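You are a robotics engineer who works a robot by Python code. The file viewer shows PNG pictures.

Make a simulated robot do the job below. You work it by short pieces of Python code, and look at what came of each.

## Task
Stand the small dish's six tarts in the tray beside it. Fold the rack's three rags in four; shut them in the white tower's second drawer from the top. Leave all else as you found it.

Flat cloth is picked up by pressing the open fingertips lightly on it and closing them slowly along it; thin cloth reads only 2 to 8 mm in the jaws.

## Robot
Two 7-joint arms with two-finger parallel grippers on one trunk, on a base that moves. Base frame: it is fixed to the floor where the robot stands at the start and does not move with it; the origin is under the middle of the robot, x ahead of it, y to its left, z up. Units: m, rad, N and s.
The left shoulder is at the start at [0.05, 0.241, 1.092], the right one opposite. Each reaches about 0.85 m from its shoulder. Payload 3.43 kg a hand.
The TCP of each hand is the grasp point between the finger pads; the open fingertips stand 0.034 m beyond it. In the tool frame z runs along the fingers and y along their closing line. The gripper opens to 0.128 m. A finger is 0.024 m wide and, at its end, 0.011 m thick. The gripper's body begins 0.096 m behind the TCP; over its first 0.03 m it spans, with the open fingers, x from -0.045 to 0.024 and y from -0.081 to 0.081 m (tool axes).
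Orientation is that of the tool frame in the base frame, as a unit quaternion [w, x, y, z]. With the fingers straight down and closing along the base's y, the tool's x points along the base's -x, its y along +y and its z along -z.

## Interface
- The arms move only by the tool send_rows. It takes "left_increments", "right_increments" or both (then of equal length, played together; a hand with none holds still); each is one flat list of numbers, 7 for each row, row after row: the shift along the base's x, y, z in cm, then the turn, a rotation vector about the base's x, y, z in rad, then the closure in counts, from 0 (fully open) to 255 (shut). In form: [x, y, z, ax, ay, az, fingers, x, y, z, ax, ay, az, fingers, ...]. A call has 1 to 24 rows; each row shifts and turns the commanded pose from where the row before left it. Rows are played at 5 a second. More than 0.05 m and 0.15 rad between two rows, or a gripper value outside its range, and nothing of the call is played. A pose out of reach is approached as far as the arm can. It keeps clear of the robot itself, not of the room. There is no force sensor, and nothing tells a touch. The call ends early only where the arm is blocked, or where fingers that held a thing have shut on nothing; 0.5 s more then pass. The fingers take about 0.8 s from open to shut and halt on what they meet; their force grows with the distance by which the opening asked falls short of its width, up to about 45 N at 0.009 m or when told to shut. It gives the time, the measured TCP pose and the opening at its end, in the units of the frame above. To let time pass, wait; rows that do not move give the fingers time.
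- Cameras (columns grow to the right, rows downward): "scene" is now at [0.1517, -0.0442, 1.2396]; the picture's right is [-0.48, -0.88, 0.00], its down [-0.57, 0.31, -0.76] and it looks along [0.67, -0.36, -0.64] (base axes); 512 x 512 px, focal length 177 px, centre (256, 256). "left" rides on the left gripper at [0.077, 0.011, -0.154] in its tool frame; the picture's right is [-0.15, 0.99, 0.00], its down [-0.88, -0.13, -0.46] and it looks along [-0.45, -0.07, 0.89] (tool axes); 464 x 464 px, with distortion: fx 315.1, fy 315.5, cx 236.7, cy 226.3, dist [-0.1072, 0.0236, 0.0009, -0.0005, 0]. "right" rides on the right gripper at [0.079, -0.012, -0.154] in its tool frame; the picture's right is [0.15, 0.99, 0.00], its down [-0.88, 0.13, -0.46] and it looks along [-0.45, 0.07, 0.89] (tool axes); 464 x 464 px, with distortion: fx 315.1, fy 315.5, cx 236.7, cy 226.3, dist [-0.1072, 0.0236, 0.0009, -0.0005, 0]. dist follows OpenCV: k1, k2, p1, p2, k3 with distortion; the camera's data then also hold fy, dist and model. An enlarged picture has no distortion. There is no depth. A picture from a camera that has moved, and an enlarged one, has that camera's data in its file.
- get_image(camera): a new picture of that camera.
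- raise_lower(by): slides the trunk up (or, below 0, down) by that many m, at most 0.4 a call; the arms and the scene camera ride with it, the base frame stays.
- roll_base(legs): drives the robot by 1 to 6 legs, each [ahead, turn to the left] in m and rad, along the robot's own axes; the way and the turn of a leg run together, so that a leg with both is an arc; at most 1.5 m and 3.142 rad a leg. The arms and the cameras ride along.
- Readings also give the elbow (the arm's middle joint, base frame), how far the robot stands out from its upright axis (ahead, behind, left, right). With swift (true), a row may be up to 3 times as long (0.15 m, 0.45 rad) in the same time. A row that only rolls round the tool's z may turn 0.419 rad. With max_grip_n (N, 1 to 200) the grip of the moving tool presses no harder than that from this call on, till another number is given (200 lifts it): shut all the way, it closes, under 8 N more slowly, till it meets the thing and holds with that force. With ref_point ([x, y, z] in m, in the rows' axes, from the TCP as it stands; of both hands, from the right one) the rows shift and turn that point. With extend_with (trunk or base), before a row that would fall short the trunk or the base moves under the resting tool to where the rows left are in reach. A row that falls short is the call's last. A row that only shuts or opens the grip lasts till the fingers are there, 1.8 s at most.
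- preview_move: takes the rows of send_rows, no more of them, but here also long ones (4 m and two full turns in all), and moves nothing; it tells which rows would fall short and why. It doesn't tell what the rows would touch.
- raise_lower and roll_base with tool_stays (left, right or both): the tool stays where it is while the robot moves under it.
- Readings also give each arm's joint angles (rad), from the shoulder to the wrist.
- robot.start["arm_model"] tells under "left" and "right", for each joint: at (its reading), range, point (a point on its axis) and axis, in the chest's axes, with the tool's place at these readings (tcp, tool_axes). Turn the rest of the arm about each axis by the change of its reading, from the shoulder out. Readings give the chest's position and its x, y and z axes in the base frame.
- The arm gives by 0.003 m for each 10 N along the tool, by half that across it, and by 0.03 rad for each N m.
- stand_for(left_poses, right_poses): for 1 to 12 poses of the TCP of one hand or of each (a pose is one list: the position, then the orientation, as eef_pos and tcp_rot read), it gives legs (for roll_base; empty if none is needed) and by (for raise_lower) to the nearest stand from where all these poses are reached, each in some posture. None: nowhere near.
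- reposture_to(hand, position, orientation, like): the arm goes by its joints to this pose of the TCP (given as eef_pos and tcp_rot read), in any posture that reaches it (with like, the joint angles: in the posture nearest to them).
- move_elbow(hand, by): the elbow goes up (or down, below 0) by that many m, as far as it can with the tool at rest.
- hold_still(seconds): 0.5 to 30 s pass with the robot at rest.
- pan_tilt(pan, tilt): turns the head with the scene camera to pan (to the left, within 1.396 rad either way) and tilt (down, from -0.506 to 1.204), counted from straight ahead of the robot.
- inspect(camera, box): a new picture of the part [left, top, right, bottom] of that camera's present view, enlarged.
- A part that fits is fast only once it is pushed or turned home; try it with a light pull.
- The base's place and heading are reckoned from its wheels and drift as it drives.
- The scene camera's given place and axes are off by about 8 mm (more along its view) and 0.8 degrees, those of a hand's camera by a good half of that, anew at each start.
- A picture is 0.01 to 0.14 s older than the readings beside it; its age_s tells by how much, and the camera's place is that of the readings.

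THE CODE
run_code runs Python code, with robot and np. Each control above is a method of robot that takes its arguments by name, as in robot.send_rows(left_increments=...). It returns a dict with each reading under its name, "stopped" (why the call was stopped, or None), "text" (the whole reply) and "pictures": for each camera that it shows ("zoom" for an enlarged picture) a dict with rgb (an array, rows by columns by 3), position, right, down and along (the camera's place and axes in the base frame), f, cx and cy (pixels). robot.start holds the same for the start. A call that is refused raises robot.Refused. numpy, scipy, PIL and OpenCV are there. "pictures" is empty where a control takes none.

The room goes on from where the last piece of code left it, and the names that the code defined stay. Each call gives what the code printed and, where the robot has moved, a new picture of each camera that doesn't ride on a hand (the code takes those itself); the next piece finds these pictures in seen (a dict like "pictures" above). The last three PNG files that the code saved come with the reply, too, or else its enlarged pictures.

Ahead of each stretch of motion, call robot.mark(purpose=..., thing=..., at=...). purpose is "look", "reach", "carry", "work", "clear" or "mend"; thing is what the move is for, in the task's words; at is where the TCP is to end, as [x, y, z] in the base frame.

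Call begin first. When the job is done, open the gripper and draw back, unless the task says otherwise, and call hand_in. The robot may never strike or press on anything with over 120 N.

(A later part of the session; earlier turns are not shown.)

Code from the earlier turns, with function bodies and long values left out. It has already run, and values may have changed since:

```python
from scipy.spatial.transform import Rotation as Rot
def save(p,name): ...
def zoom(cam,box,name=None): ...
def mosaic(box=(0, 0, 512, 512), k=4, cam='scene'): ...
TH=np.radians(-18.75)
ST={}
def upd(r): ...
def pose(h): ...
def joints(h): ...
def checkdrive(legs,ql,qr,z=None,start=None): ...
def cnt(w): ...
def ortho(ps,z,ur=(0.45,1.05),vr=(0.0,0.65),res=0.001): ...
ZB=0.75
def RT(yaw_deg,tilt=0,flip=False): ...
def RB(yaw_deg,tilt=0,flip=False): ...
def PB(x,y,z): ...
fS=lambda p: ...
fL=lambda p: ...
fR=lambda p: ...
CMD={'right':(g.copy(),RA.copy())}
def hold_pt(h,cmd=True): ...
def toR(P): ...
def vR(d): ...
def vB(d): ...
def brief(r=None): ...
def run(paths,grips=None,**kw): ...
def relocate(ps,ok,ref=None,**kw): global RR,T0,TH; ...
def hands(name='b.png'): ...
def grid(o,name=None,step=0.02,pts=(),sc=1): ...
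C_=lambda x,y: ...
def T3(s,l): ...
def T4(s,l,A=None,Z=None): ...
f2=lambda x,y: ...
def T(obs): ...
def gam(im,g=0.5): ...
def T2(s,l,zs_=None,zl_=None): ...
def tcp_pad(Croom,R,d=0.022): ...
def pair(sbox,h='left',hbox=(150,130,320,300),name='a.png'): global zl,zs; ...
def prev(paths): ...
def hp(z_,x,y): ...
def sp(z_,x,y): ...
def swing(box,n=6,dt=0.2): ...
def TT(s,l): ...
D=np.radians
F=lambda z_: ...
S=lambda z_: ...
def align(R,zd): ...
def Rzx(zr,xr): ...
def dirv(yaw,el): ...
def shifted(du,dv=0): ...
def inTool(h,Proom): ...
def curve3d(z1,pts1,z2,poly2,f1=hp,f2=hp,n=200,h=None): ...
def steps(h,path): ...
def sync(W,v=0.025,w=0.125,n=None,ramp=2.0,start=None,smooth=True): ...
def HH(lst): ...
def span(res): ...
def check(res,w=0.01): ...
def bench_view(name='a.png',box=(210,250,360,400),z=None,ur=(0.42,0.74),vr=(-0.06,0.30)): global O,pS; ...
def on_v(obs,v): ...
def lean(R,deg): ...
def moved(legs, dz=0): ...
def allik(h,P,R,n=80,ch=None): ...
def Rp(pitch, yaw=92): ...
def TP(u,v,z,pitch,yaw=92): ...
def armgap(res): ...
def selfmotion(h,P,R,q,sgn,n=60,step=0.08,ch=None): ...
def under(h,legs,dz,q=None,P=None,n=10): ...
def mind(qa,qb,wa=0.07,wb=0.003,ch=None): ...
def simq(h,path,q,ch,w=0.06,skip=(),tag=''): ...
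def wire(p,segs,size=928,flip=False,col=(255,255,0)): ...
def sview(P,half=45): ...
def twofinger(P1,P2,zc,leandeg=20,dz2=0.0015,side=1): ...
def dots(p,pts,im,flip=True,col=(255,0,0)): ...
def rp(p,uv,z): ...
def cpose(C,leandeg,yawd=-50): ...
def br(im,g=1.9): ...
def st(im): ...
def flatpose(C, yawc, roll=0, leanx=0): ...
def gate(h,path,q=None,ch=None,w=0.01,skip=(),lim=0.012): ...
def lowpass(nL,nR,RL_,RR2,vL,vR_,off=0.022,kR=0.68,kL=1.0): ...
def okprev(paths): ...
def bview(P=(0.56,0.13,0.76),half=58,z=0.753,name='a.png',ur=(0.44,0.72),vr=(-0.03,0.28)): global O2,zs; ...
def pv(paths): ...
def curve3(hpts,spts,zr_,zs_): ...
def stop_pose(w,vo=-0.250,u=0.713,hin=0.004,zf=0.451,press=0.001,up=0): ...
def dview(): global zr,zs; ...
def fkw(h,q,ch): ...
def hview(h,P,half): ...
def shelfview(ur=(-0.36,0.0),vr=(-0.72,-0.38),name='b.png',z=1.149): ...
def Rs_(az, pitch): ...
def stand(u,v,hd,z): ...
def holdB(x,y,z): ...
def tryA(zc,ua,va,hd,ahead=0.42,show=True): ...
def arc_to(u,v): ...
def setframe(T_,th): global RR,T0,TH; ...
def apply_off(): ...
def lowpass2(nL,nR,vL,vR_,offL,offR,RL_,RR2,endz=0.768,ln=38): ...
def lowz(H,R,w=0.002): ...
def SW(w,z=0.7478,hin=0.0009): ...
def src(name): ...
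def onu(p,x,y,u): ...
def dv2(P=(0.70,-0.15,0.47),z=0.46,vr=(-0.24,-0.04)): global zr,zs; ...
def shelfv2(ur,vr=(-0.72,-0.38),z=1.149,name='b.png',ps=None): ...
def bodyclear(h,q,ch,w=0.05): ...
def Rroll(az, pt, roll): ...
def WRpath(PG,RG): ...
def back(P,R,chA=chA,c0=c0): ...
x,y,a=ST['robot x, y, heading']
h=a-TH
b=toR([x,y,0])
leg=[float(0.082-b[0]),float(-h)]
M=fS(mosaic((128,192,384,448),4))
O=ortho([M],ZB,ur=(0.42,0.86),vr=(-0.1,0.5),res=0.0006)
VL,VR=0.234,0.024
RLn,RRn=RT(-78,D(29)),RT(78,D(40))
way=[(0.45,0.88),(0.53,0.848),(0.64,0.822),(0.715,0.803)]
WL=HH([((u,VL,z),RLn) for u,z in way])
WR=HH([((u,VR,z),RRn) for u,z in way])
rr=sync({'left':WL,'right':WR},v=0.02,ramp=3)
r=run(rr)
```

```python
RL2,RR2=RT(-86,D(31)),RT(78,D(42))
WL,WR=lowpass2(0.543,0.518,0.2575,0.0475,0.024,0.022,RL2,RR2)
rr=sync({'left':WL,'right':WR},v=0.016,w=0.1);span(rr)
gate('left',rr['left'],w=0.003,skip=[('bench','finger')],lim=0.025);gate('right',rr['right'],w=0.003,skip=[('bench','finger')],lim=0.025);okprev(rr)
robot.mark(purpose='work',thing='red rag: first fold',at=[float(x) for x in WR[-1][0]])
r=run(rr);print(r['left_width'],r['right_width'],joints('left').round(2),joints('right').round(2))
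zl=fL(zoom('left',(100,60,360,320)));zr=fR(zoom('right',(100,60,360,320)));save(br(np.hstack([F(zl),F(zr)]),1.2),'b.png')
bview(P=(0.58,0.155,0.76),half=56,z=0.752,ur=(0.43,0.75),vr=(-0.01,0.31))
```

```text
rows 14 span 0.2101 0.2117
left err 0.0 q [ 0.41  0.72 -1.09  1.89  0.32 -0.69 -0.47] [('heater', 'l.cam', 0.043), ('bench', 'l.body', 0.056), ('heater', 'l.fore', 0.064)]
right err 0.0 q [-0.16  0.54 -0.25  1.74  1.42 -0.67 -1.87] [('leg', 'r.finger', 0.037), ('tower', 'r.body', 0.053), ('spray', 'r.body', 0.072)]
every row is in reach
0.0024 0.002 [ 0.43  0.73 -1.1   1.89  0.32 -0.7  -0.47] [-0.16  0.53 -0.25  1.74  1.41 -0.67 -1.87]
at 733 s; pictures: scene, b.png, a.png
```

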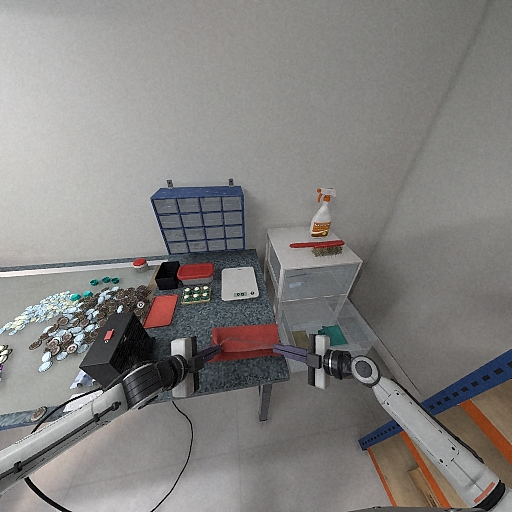

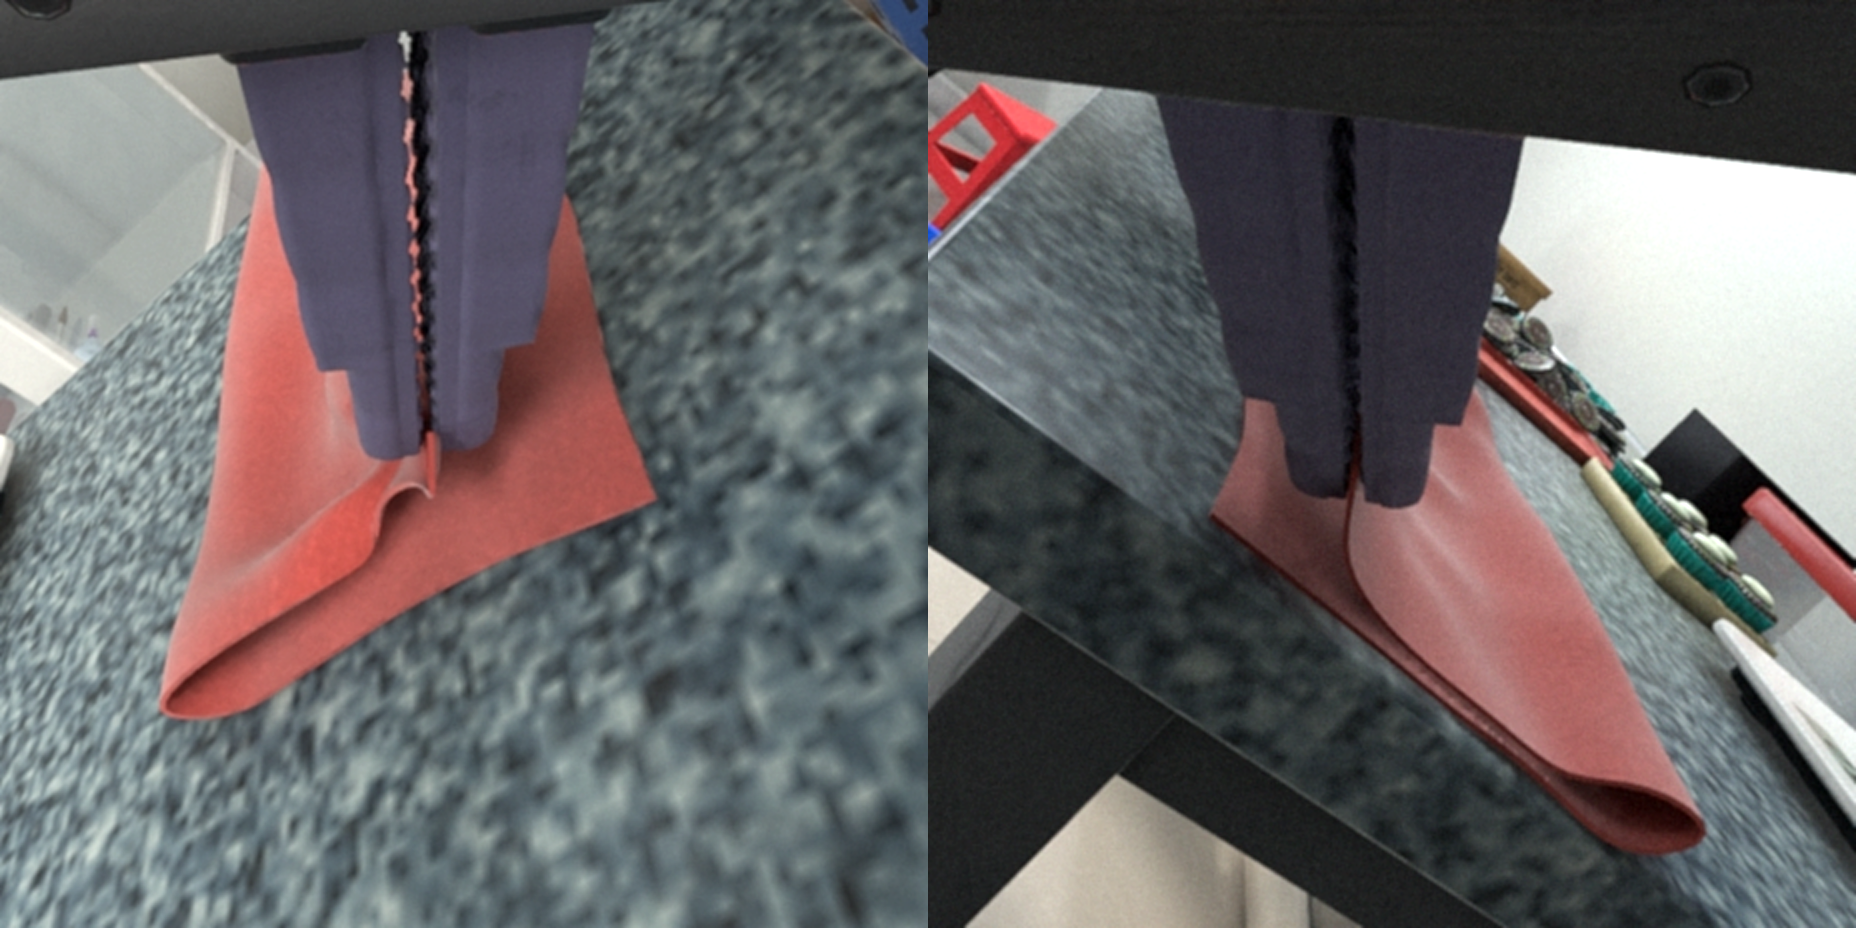

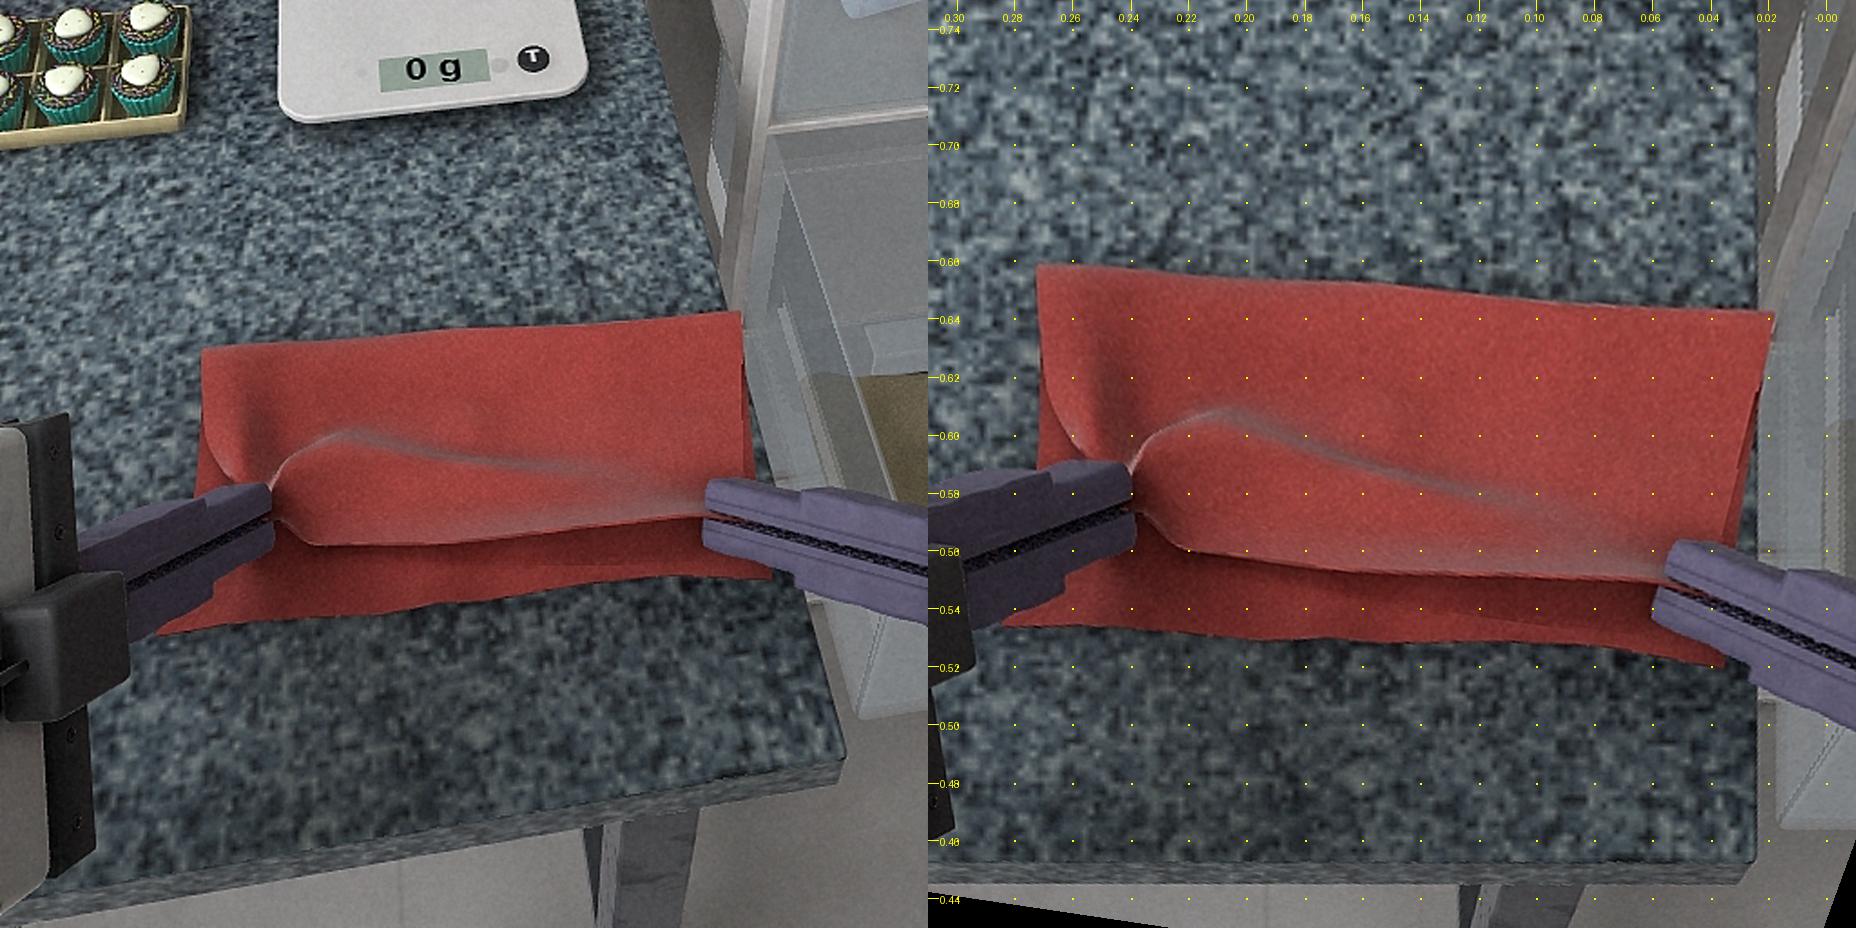

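```python
RLe,RRe=lean(RL2,44),lean(RR2,44)
HL=np.array([0.564,0.258,0.765]);HR=np.array([0.540,0.0475,0.765])
HL[2]+=0.7488-lowz(HL,RLe)[2];HR[2]+=0.7488-lowz(HR,RRe)[2];print(HL,lowz(HL,RLe),HR,lowz(HR,RRe))
r1=sync({'left':HH([(HL,RLe)]),'right':HH([(HR,RRe)])},n=3)
gate('left',r1['left'],w=0.003,skip=[('bench','finger')],lim=0.025)
r=run(r1);print([(vR(pose(h)[0]-CMD[h][0])*1000).round(1) for h in('left','right')])
Rz_=Rot.from_euler('z',D(5)).as_matrix()
dL=np.array([-0.034,-0.0155,0]);dR=np.array([-0.016,-0.017,0])
r2=sync({'left':HH([(HL+dL,Rz_@RLe)]),'right':HH([(HR+dR,Rz_@RRe)])},v=0.007);span(r2)
gate('left',r2['left'],w=0.003,skip=[('bench','finger')],lim=0.025);gate('right',r2['right'],w=0.003,skip=[('bench','finger'),('leg','finger')],lim=0.025);okprev(r2)
r=run(r2);print(r['left_width'],r['right_width'],[(vR(pose(h)[0]-CMD[h][0])*1000).round(1) for h in('left','right')])
zl=fL(zoom('left',(100,60,360,320)));zr=fR(zoom('right',(100,60,360,320)));save(br(np.hstack([F(zl),F(zr)]),1.2),'b.png')
bview(P=(0.56,0.14,0.76),half=56,z=0.752,ur=(0.43,0.75),vr=(-0.02,0.30))
```

```text
[0.564  0.258  0.7601] [0.5582 0.2587 0.7488] [0.54   0.0475 0.7599] [0.5344 0.0503 0.7488]
left err 0.0 q [ 0.31  0.7  -1.06  1.88  0.09 -0.62 -0.42] [('bench', 'l.body', 0.04), ('heater', 'l.cam', 0.043), ('heaterfoot', 'l.cam', 0.075)]
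left off by mm [ 0.2 -0.7  1.6]
right off by mm [0.8 0.3 1.1]
[array([ 0.2, -0.7,  1.6]), array([0.8, 0.3, 1.1])]
rows 7 span 0.2117 0.2121
left err 0.0 q [ 0.15  0.62 -1.    1.96 -0.12 -0.76 -0.32] [('bench', 'l.body', 0.041), ('heater', 'l.cam', 0.05), ('heaterfoot', 'l.cam', 0.076)]
right err 0.0 q [-0.21  0.52 -0.17  1.65  1.69 -0.75 -2.27] [('bench', 'r.body', 0.067), ('bench', 'r.wrist', 0.092), ('leg', 'r.body', 0.122)]
every row is in reach
left off by mm [ 0.1 -0.1  1.5]
right off by mm [0.1 0.7 1. ]
0.0024 0.002 [array([ 0.1, -0.1,  1.5]), array([0.1, 0.7, 1. ])]
at 736 s; pictures: scene, b.png, a.png
```

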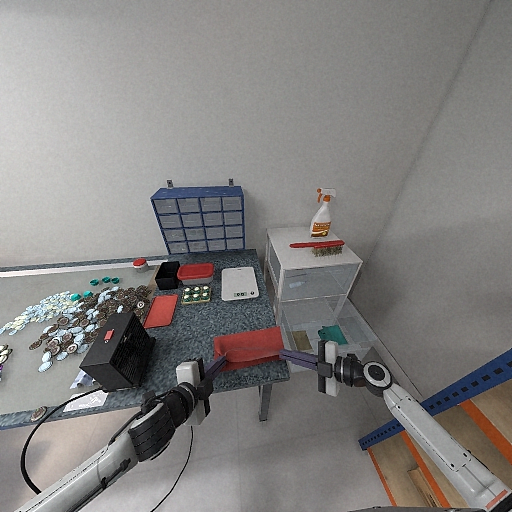

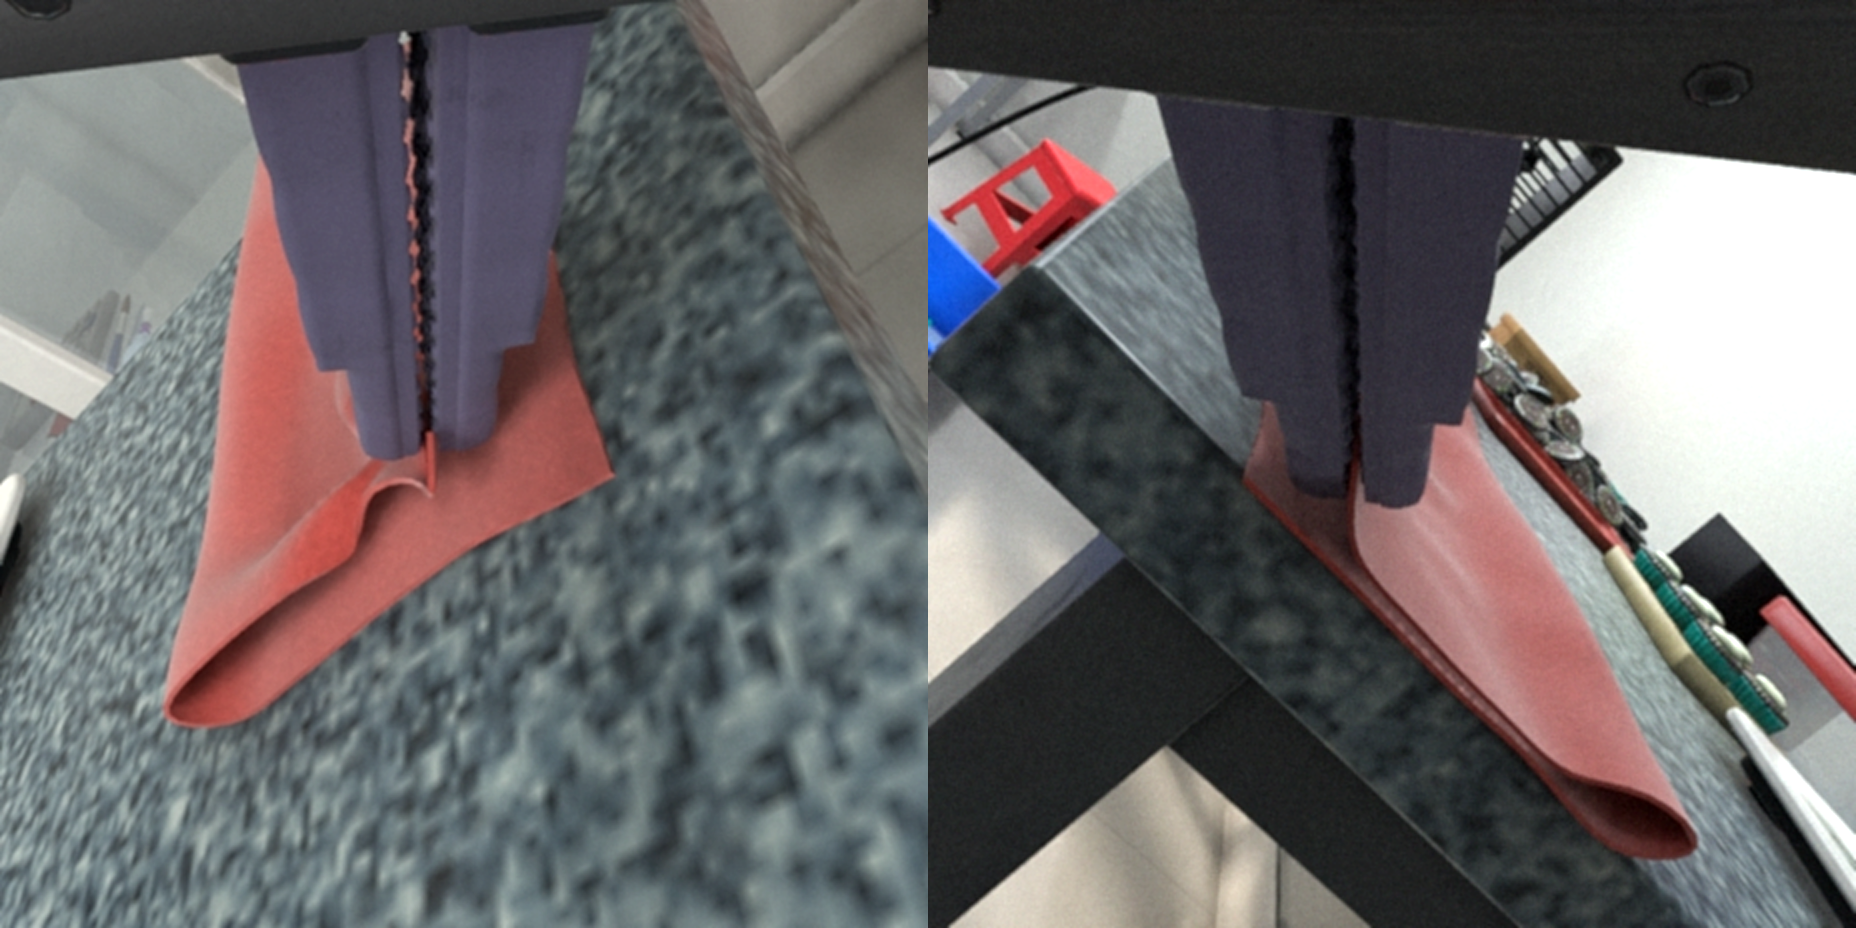

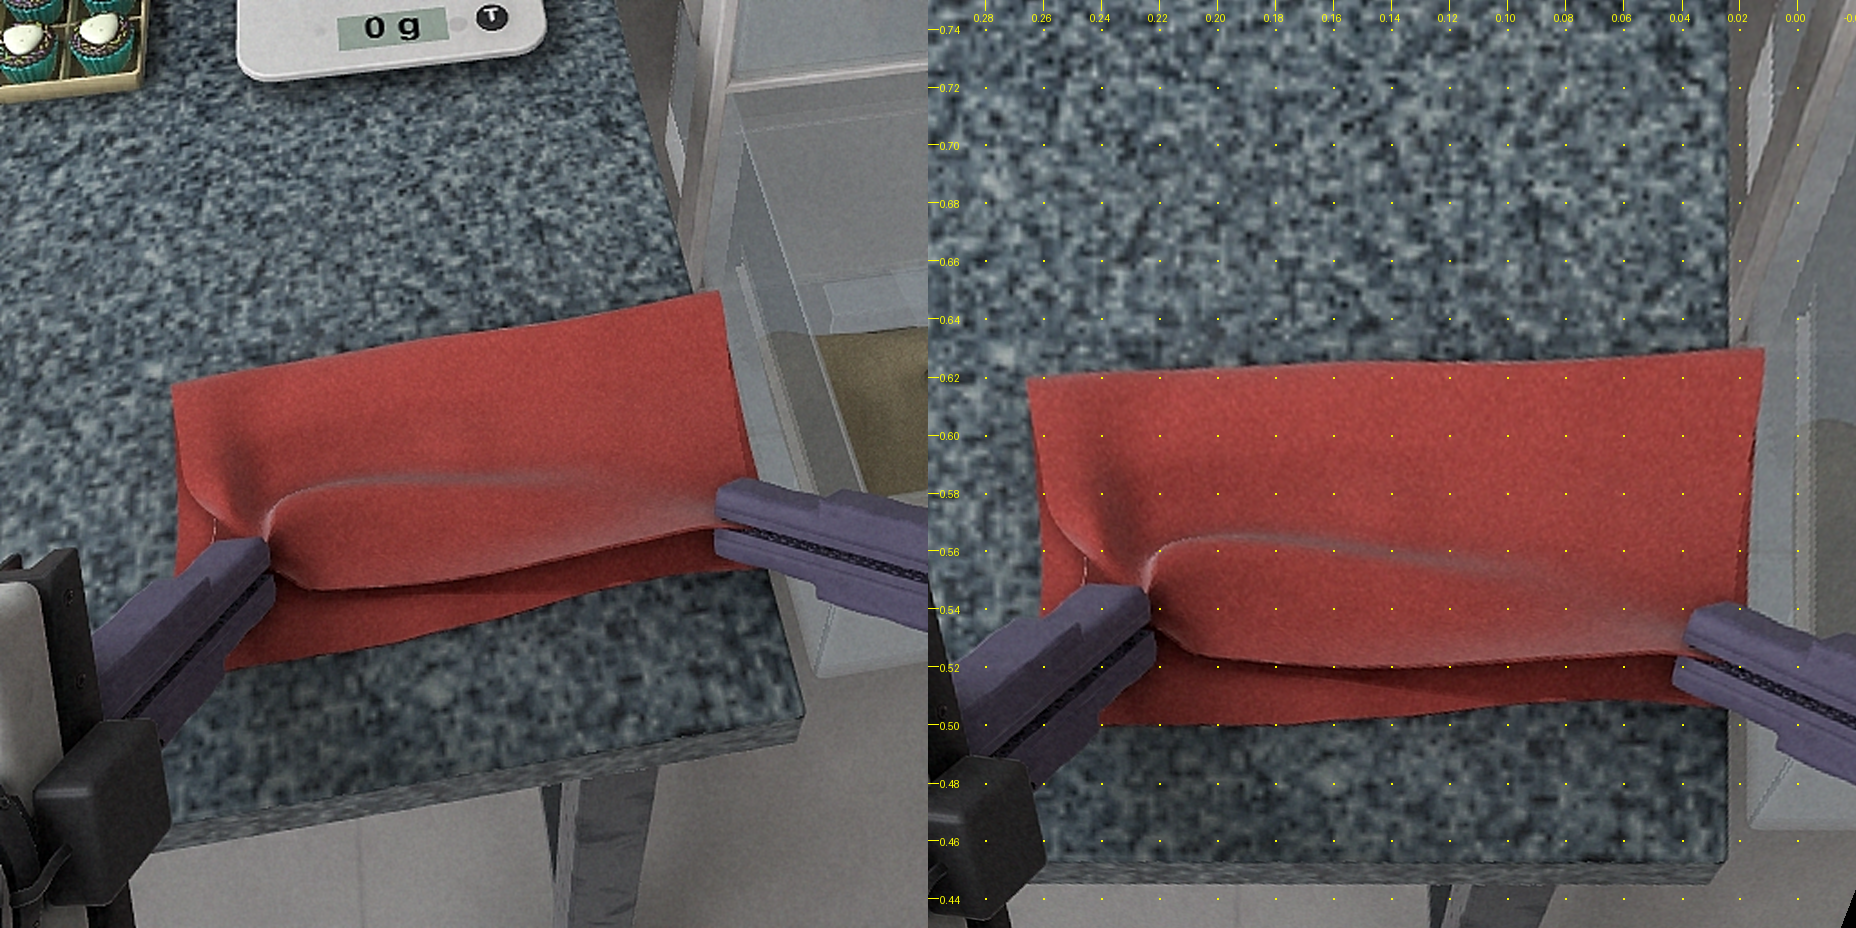

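```python
RLe2,RRe2=Rz_@RLe,Rz_@RRe
dL2=dL+[0.0,-0.0145,0.0003];dR2=dR+[-0.002,-0.0145,0.0005]
r2=sync({'left':HH([(HL+dL2,RLe2)]),'right':HH([(HR+dR2,RRe2)])},v=0.006);okprev(r2)
r=run(r2);print(r['left_width'],r['right_width'],[(vR(pose(h)[0]-CMD[h][0])*1000).round(1) for h in('left','right')])
zl=fL(zoom('left',(100,60,360,320)));zr=fR(zoom('right',(100,60,360,320)));save(br(np.hstack([F(zl),F(zr)]),1.2),'b.png')
bview(P=(0.56,0.13,0.76),half=56,z=0.752,ur=(0.43,0.75),vr=(-0.04,0.28))
```

```text
every row is in reach
0.0024 0.002 [array([0.2, 0.1, 1.2]), array([ 0.7,  0.3, -0.2])]
at 737 s; pictures: scene, b.png, a.png
```

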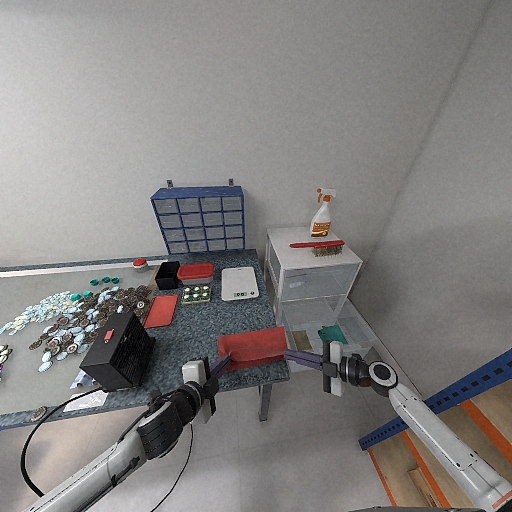

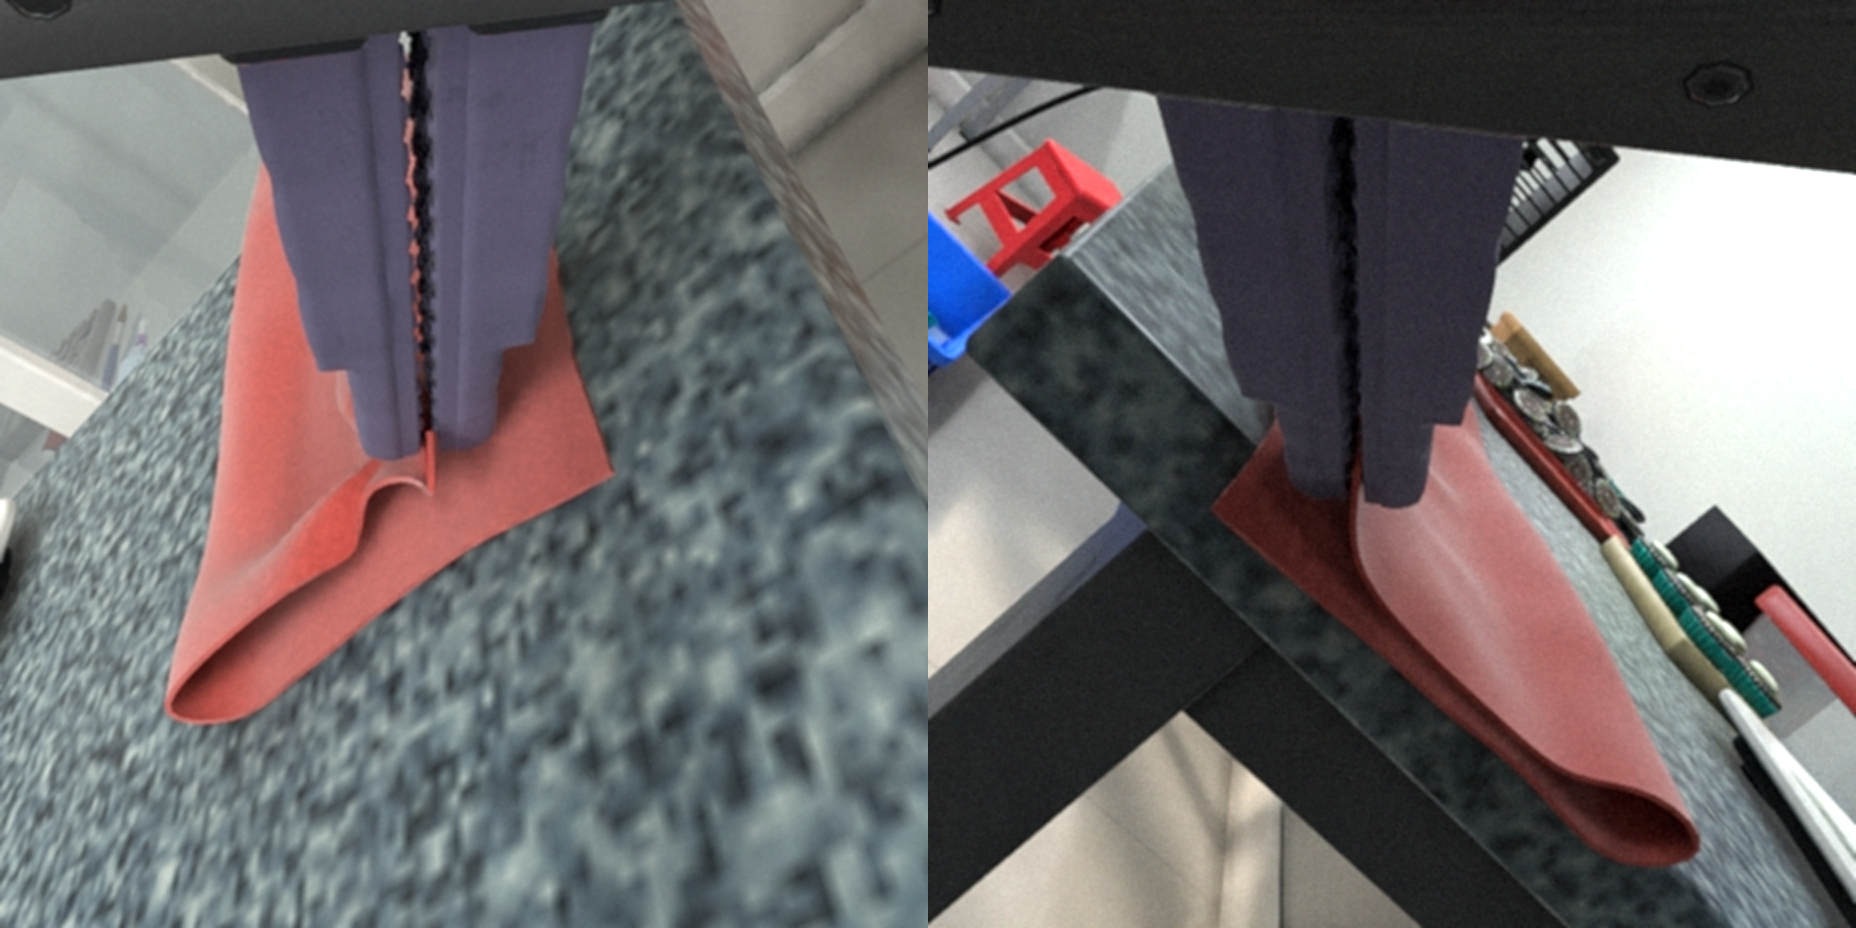

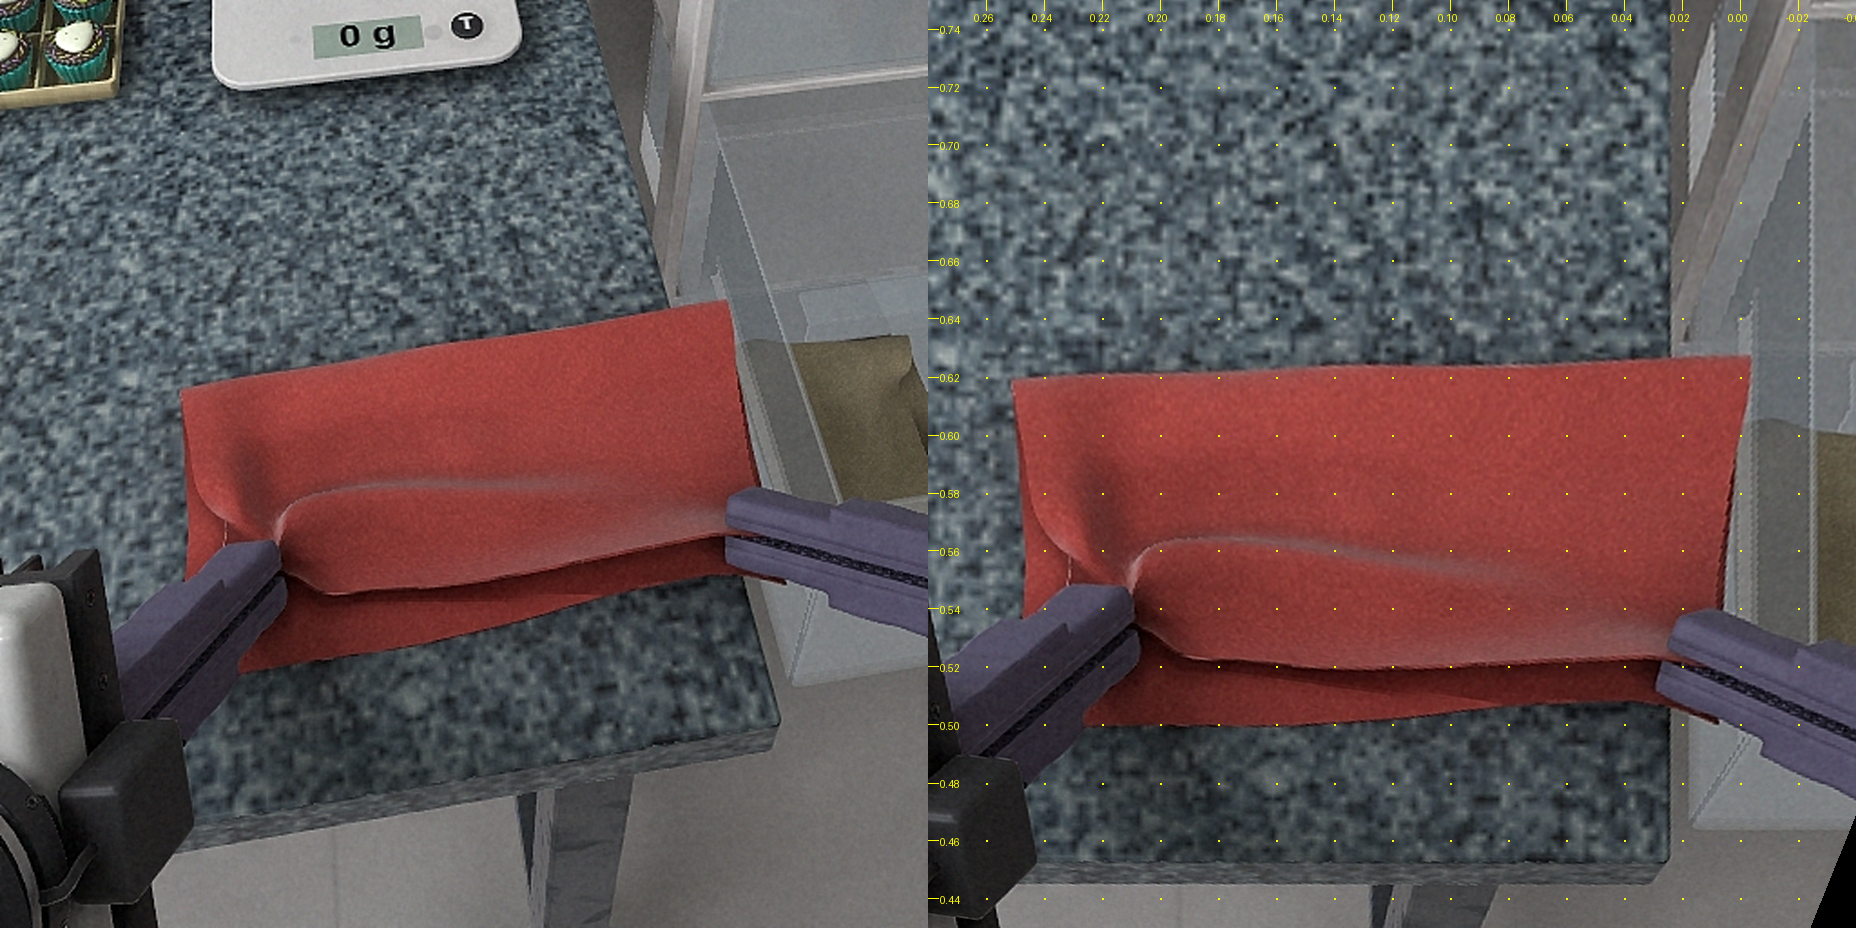

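```python
H1L,H1R=hold_pt('left'),hold_pt('right')
upL=HH([(H1L+[-0.003,0,0.007],RLe2)])[0];upR=HH([(H1R+[-0.002,0,0.007],RRe2)])[0]
WL=[(upL[0]-0.028*RLe2[:,2]+vB([-0.006,0,0]),RLe2),HH([((0.525,0.28,0.88),lean(RT(-66,D(38)),20))])[0],(PB(0.47,0.17,1.10),RB(-45,0.8)),(PB(0.45,0.20,1.27),RB(-35,0.88))]
WRr=[(upR[0]-0.028*RRe2[:,2]+vB([-0.006,0,0]),RRe2),HH([((0.495,0.0,0.83),lean(RT(62,D(26)),28))])[0]]
rl=sync({'left':WL},start={'left':upL},v=0.045,w=0.14,ramp=4)
rr=sync({'right':WRr},start={'right':upR},v=0.022,w=0.1,ramp=3)
PL=[upL,upL]+rl['left'];PRr=[upR,upR]+rr['right'];PRr+=[PRr[-1]]*(len(PL)-len(PRr));print(len(PL))
gate('left',PL,w=0.02,skip=[('bench','finger')],lim=0.03);gate('right',PRr,w=0.02,skip=[('bench','finger'),('leg','finger')],lim=0.03);okprev({'left':PL,'right':PRr})
robot.mark(purpose='clear',thing='red rag',at=[float(x) for x in WRr[-1][0]])
r=run({'left':[upL],'right':[upR]},{'left':[255],'right':[255]})
r=run({'left':[upL],'right':[upR]},{'left':[cnt(0.018)],'right':[cnt(0.018)]})
zl=fL(zoom('left',(100,60,360,320)));zr=fR(zoom('right',(100,60,360,320)));save(br(np.hstack([F(zl),F(zr)]),1.2),'b.png')
bview(P=(0.56,0.13,0.76),half=56,z=0.752,ur=(0.43,0.75),vr=(-0.04,0.28))
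```

```text
19
left err 0.0 q [ 1.28  0.89 -0.4   2.15  1.48 -1.7   0.45] [('heater', 'l.cam', 0.061), ('bench', 'l.body', 0.074), ('bench', 'l.cam', 0.097)]
right err 0.0 q [-0.33  0.54 -0.09  2.26  0.68 -1.   -0.83] [('bench', 'r.body', 0.108), ('bench', 'r.wrist', 0.128), ('dfront', 'r.finger', 0.139)]
every row is in reach
at 739 s; pictures: scene, b.png, a.png
```

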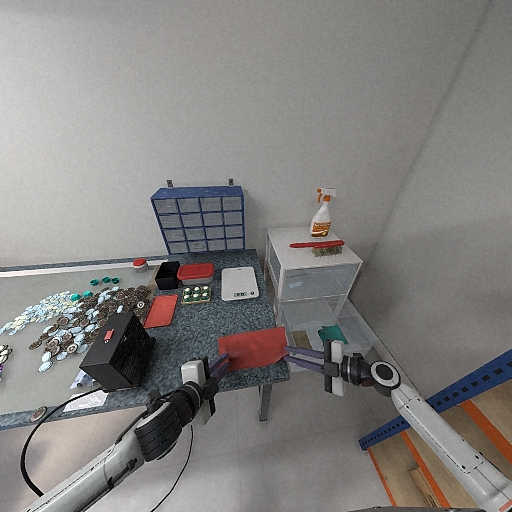

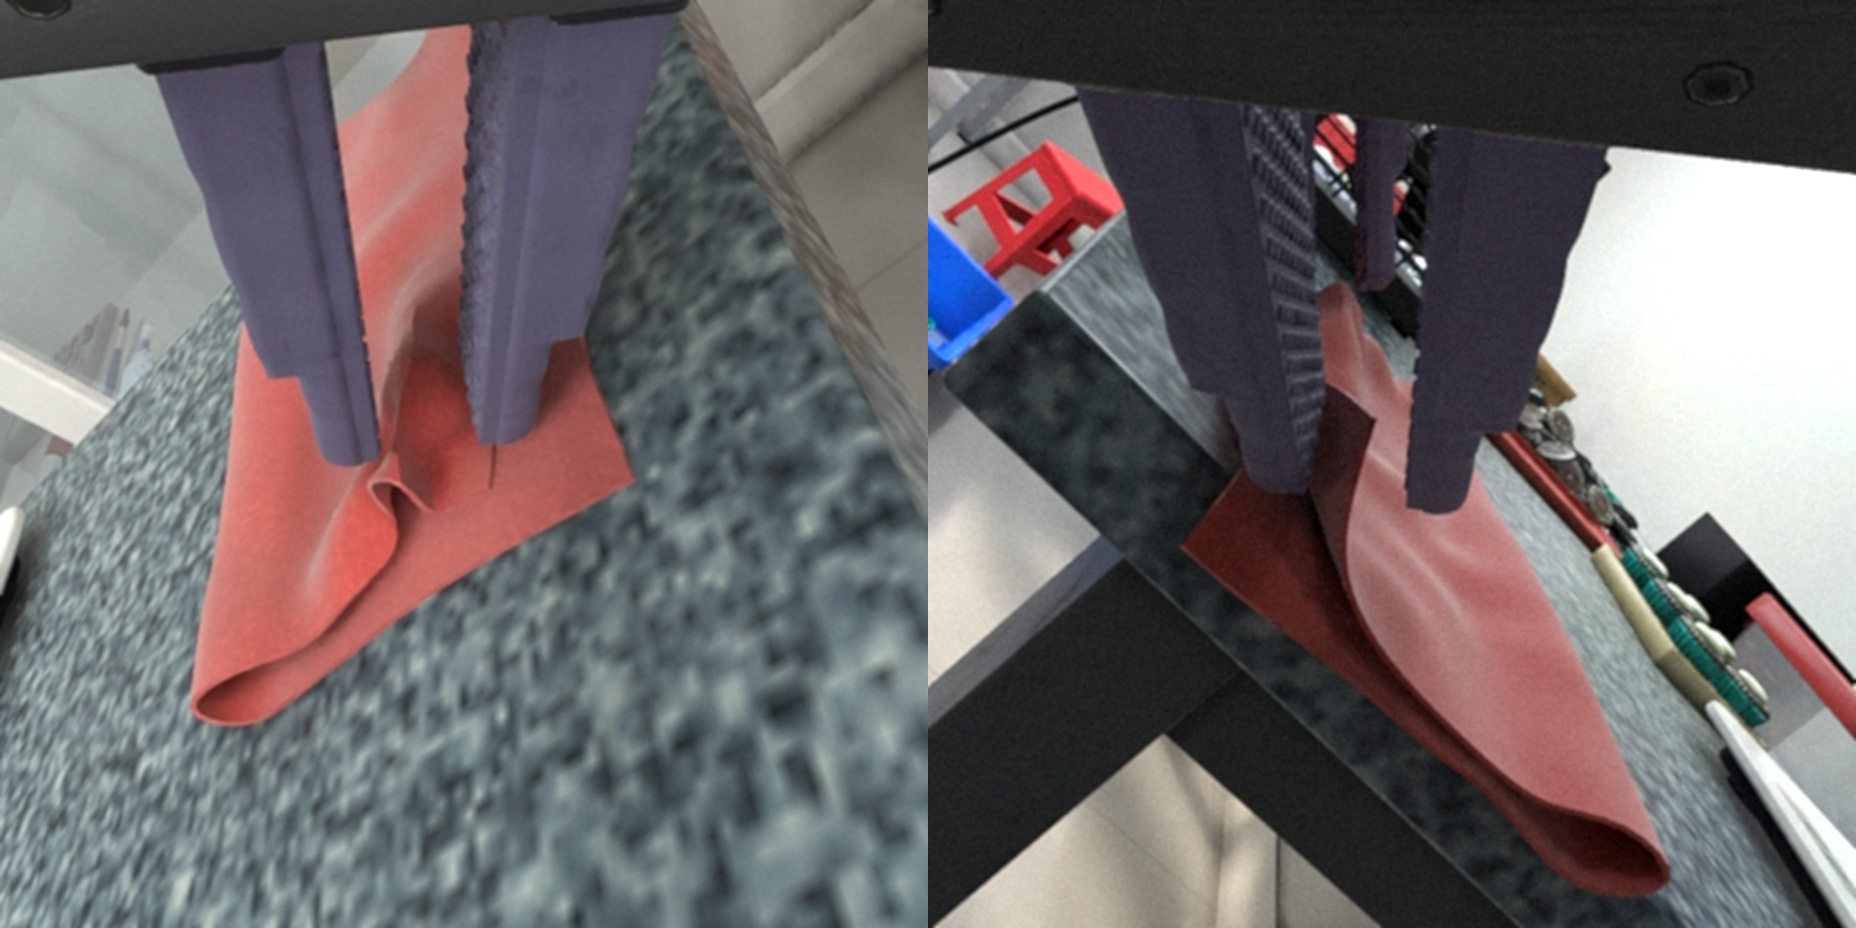

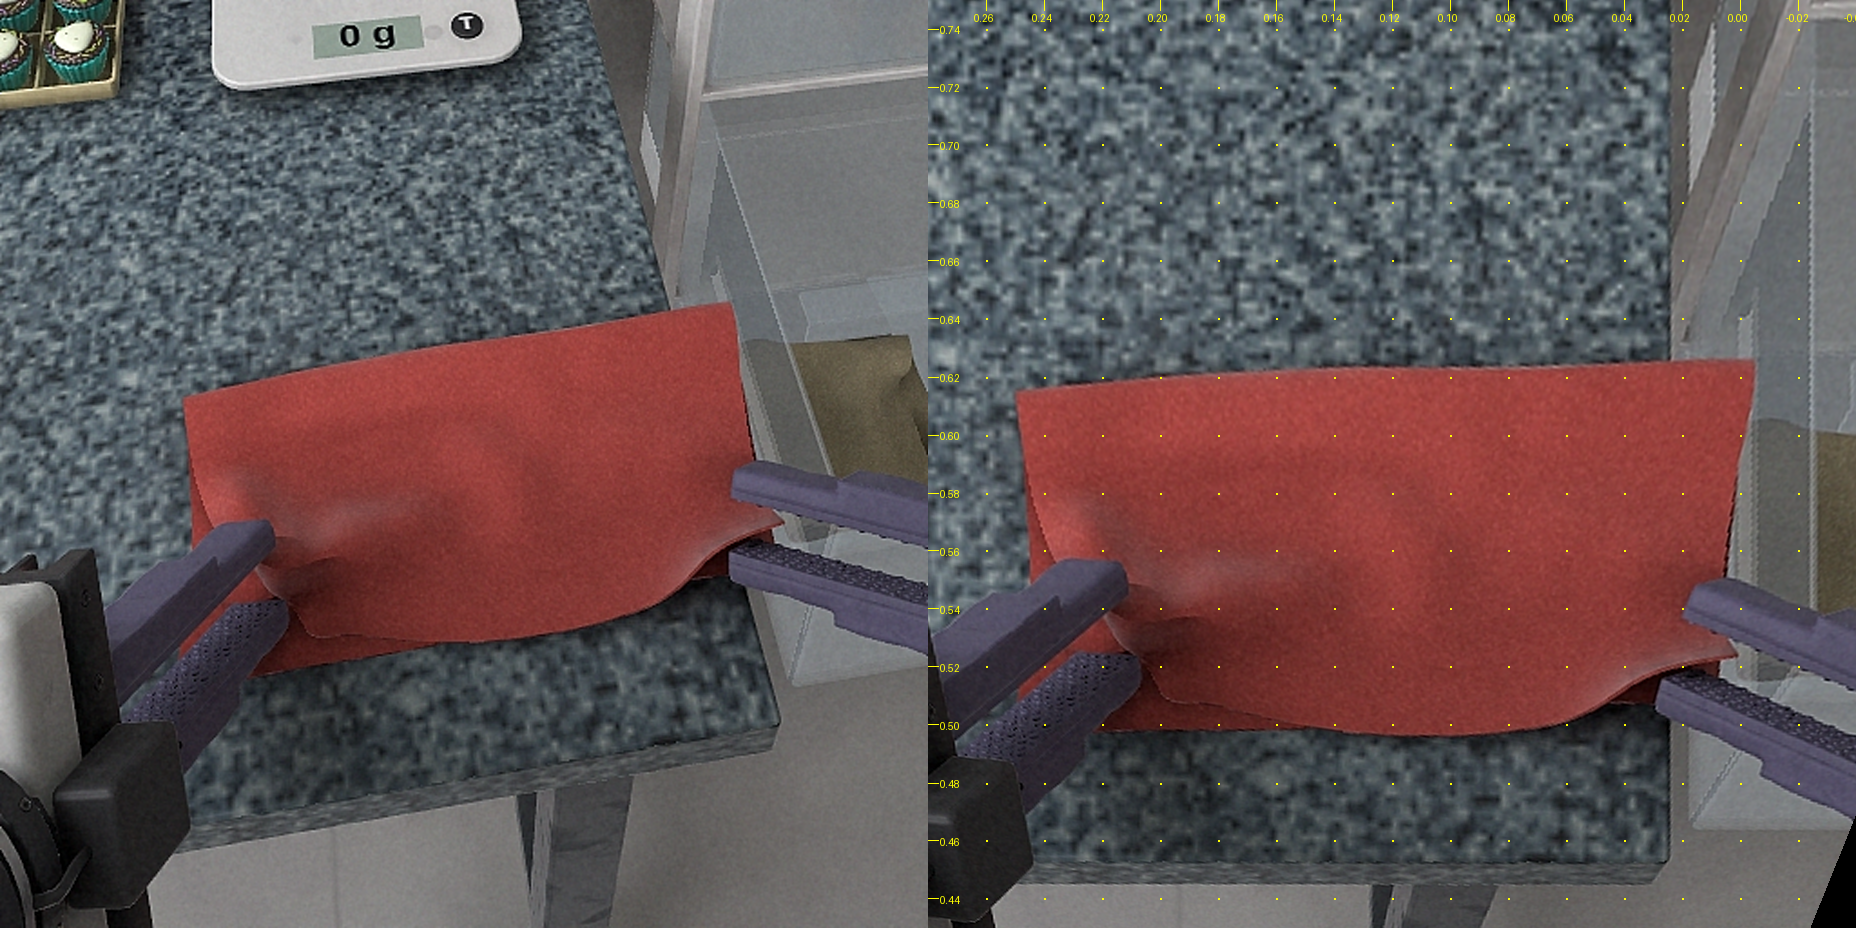

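```python
zl=fL(zoom('left',(190,130,290,230)));zs=sview((0.535,0.215,0.76),16)
save(br(np.hstack([S(zs),F(zl)]),1.3),'b.png')
zr=hview('right',(0.535,0.21,0.76),35);save(br(F(zr),1.5),'a.png')
```

```text
at 739 s; pictures: b.png, a.png
```

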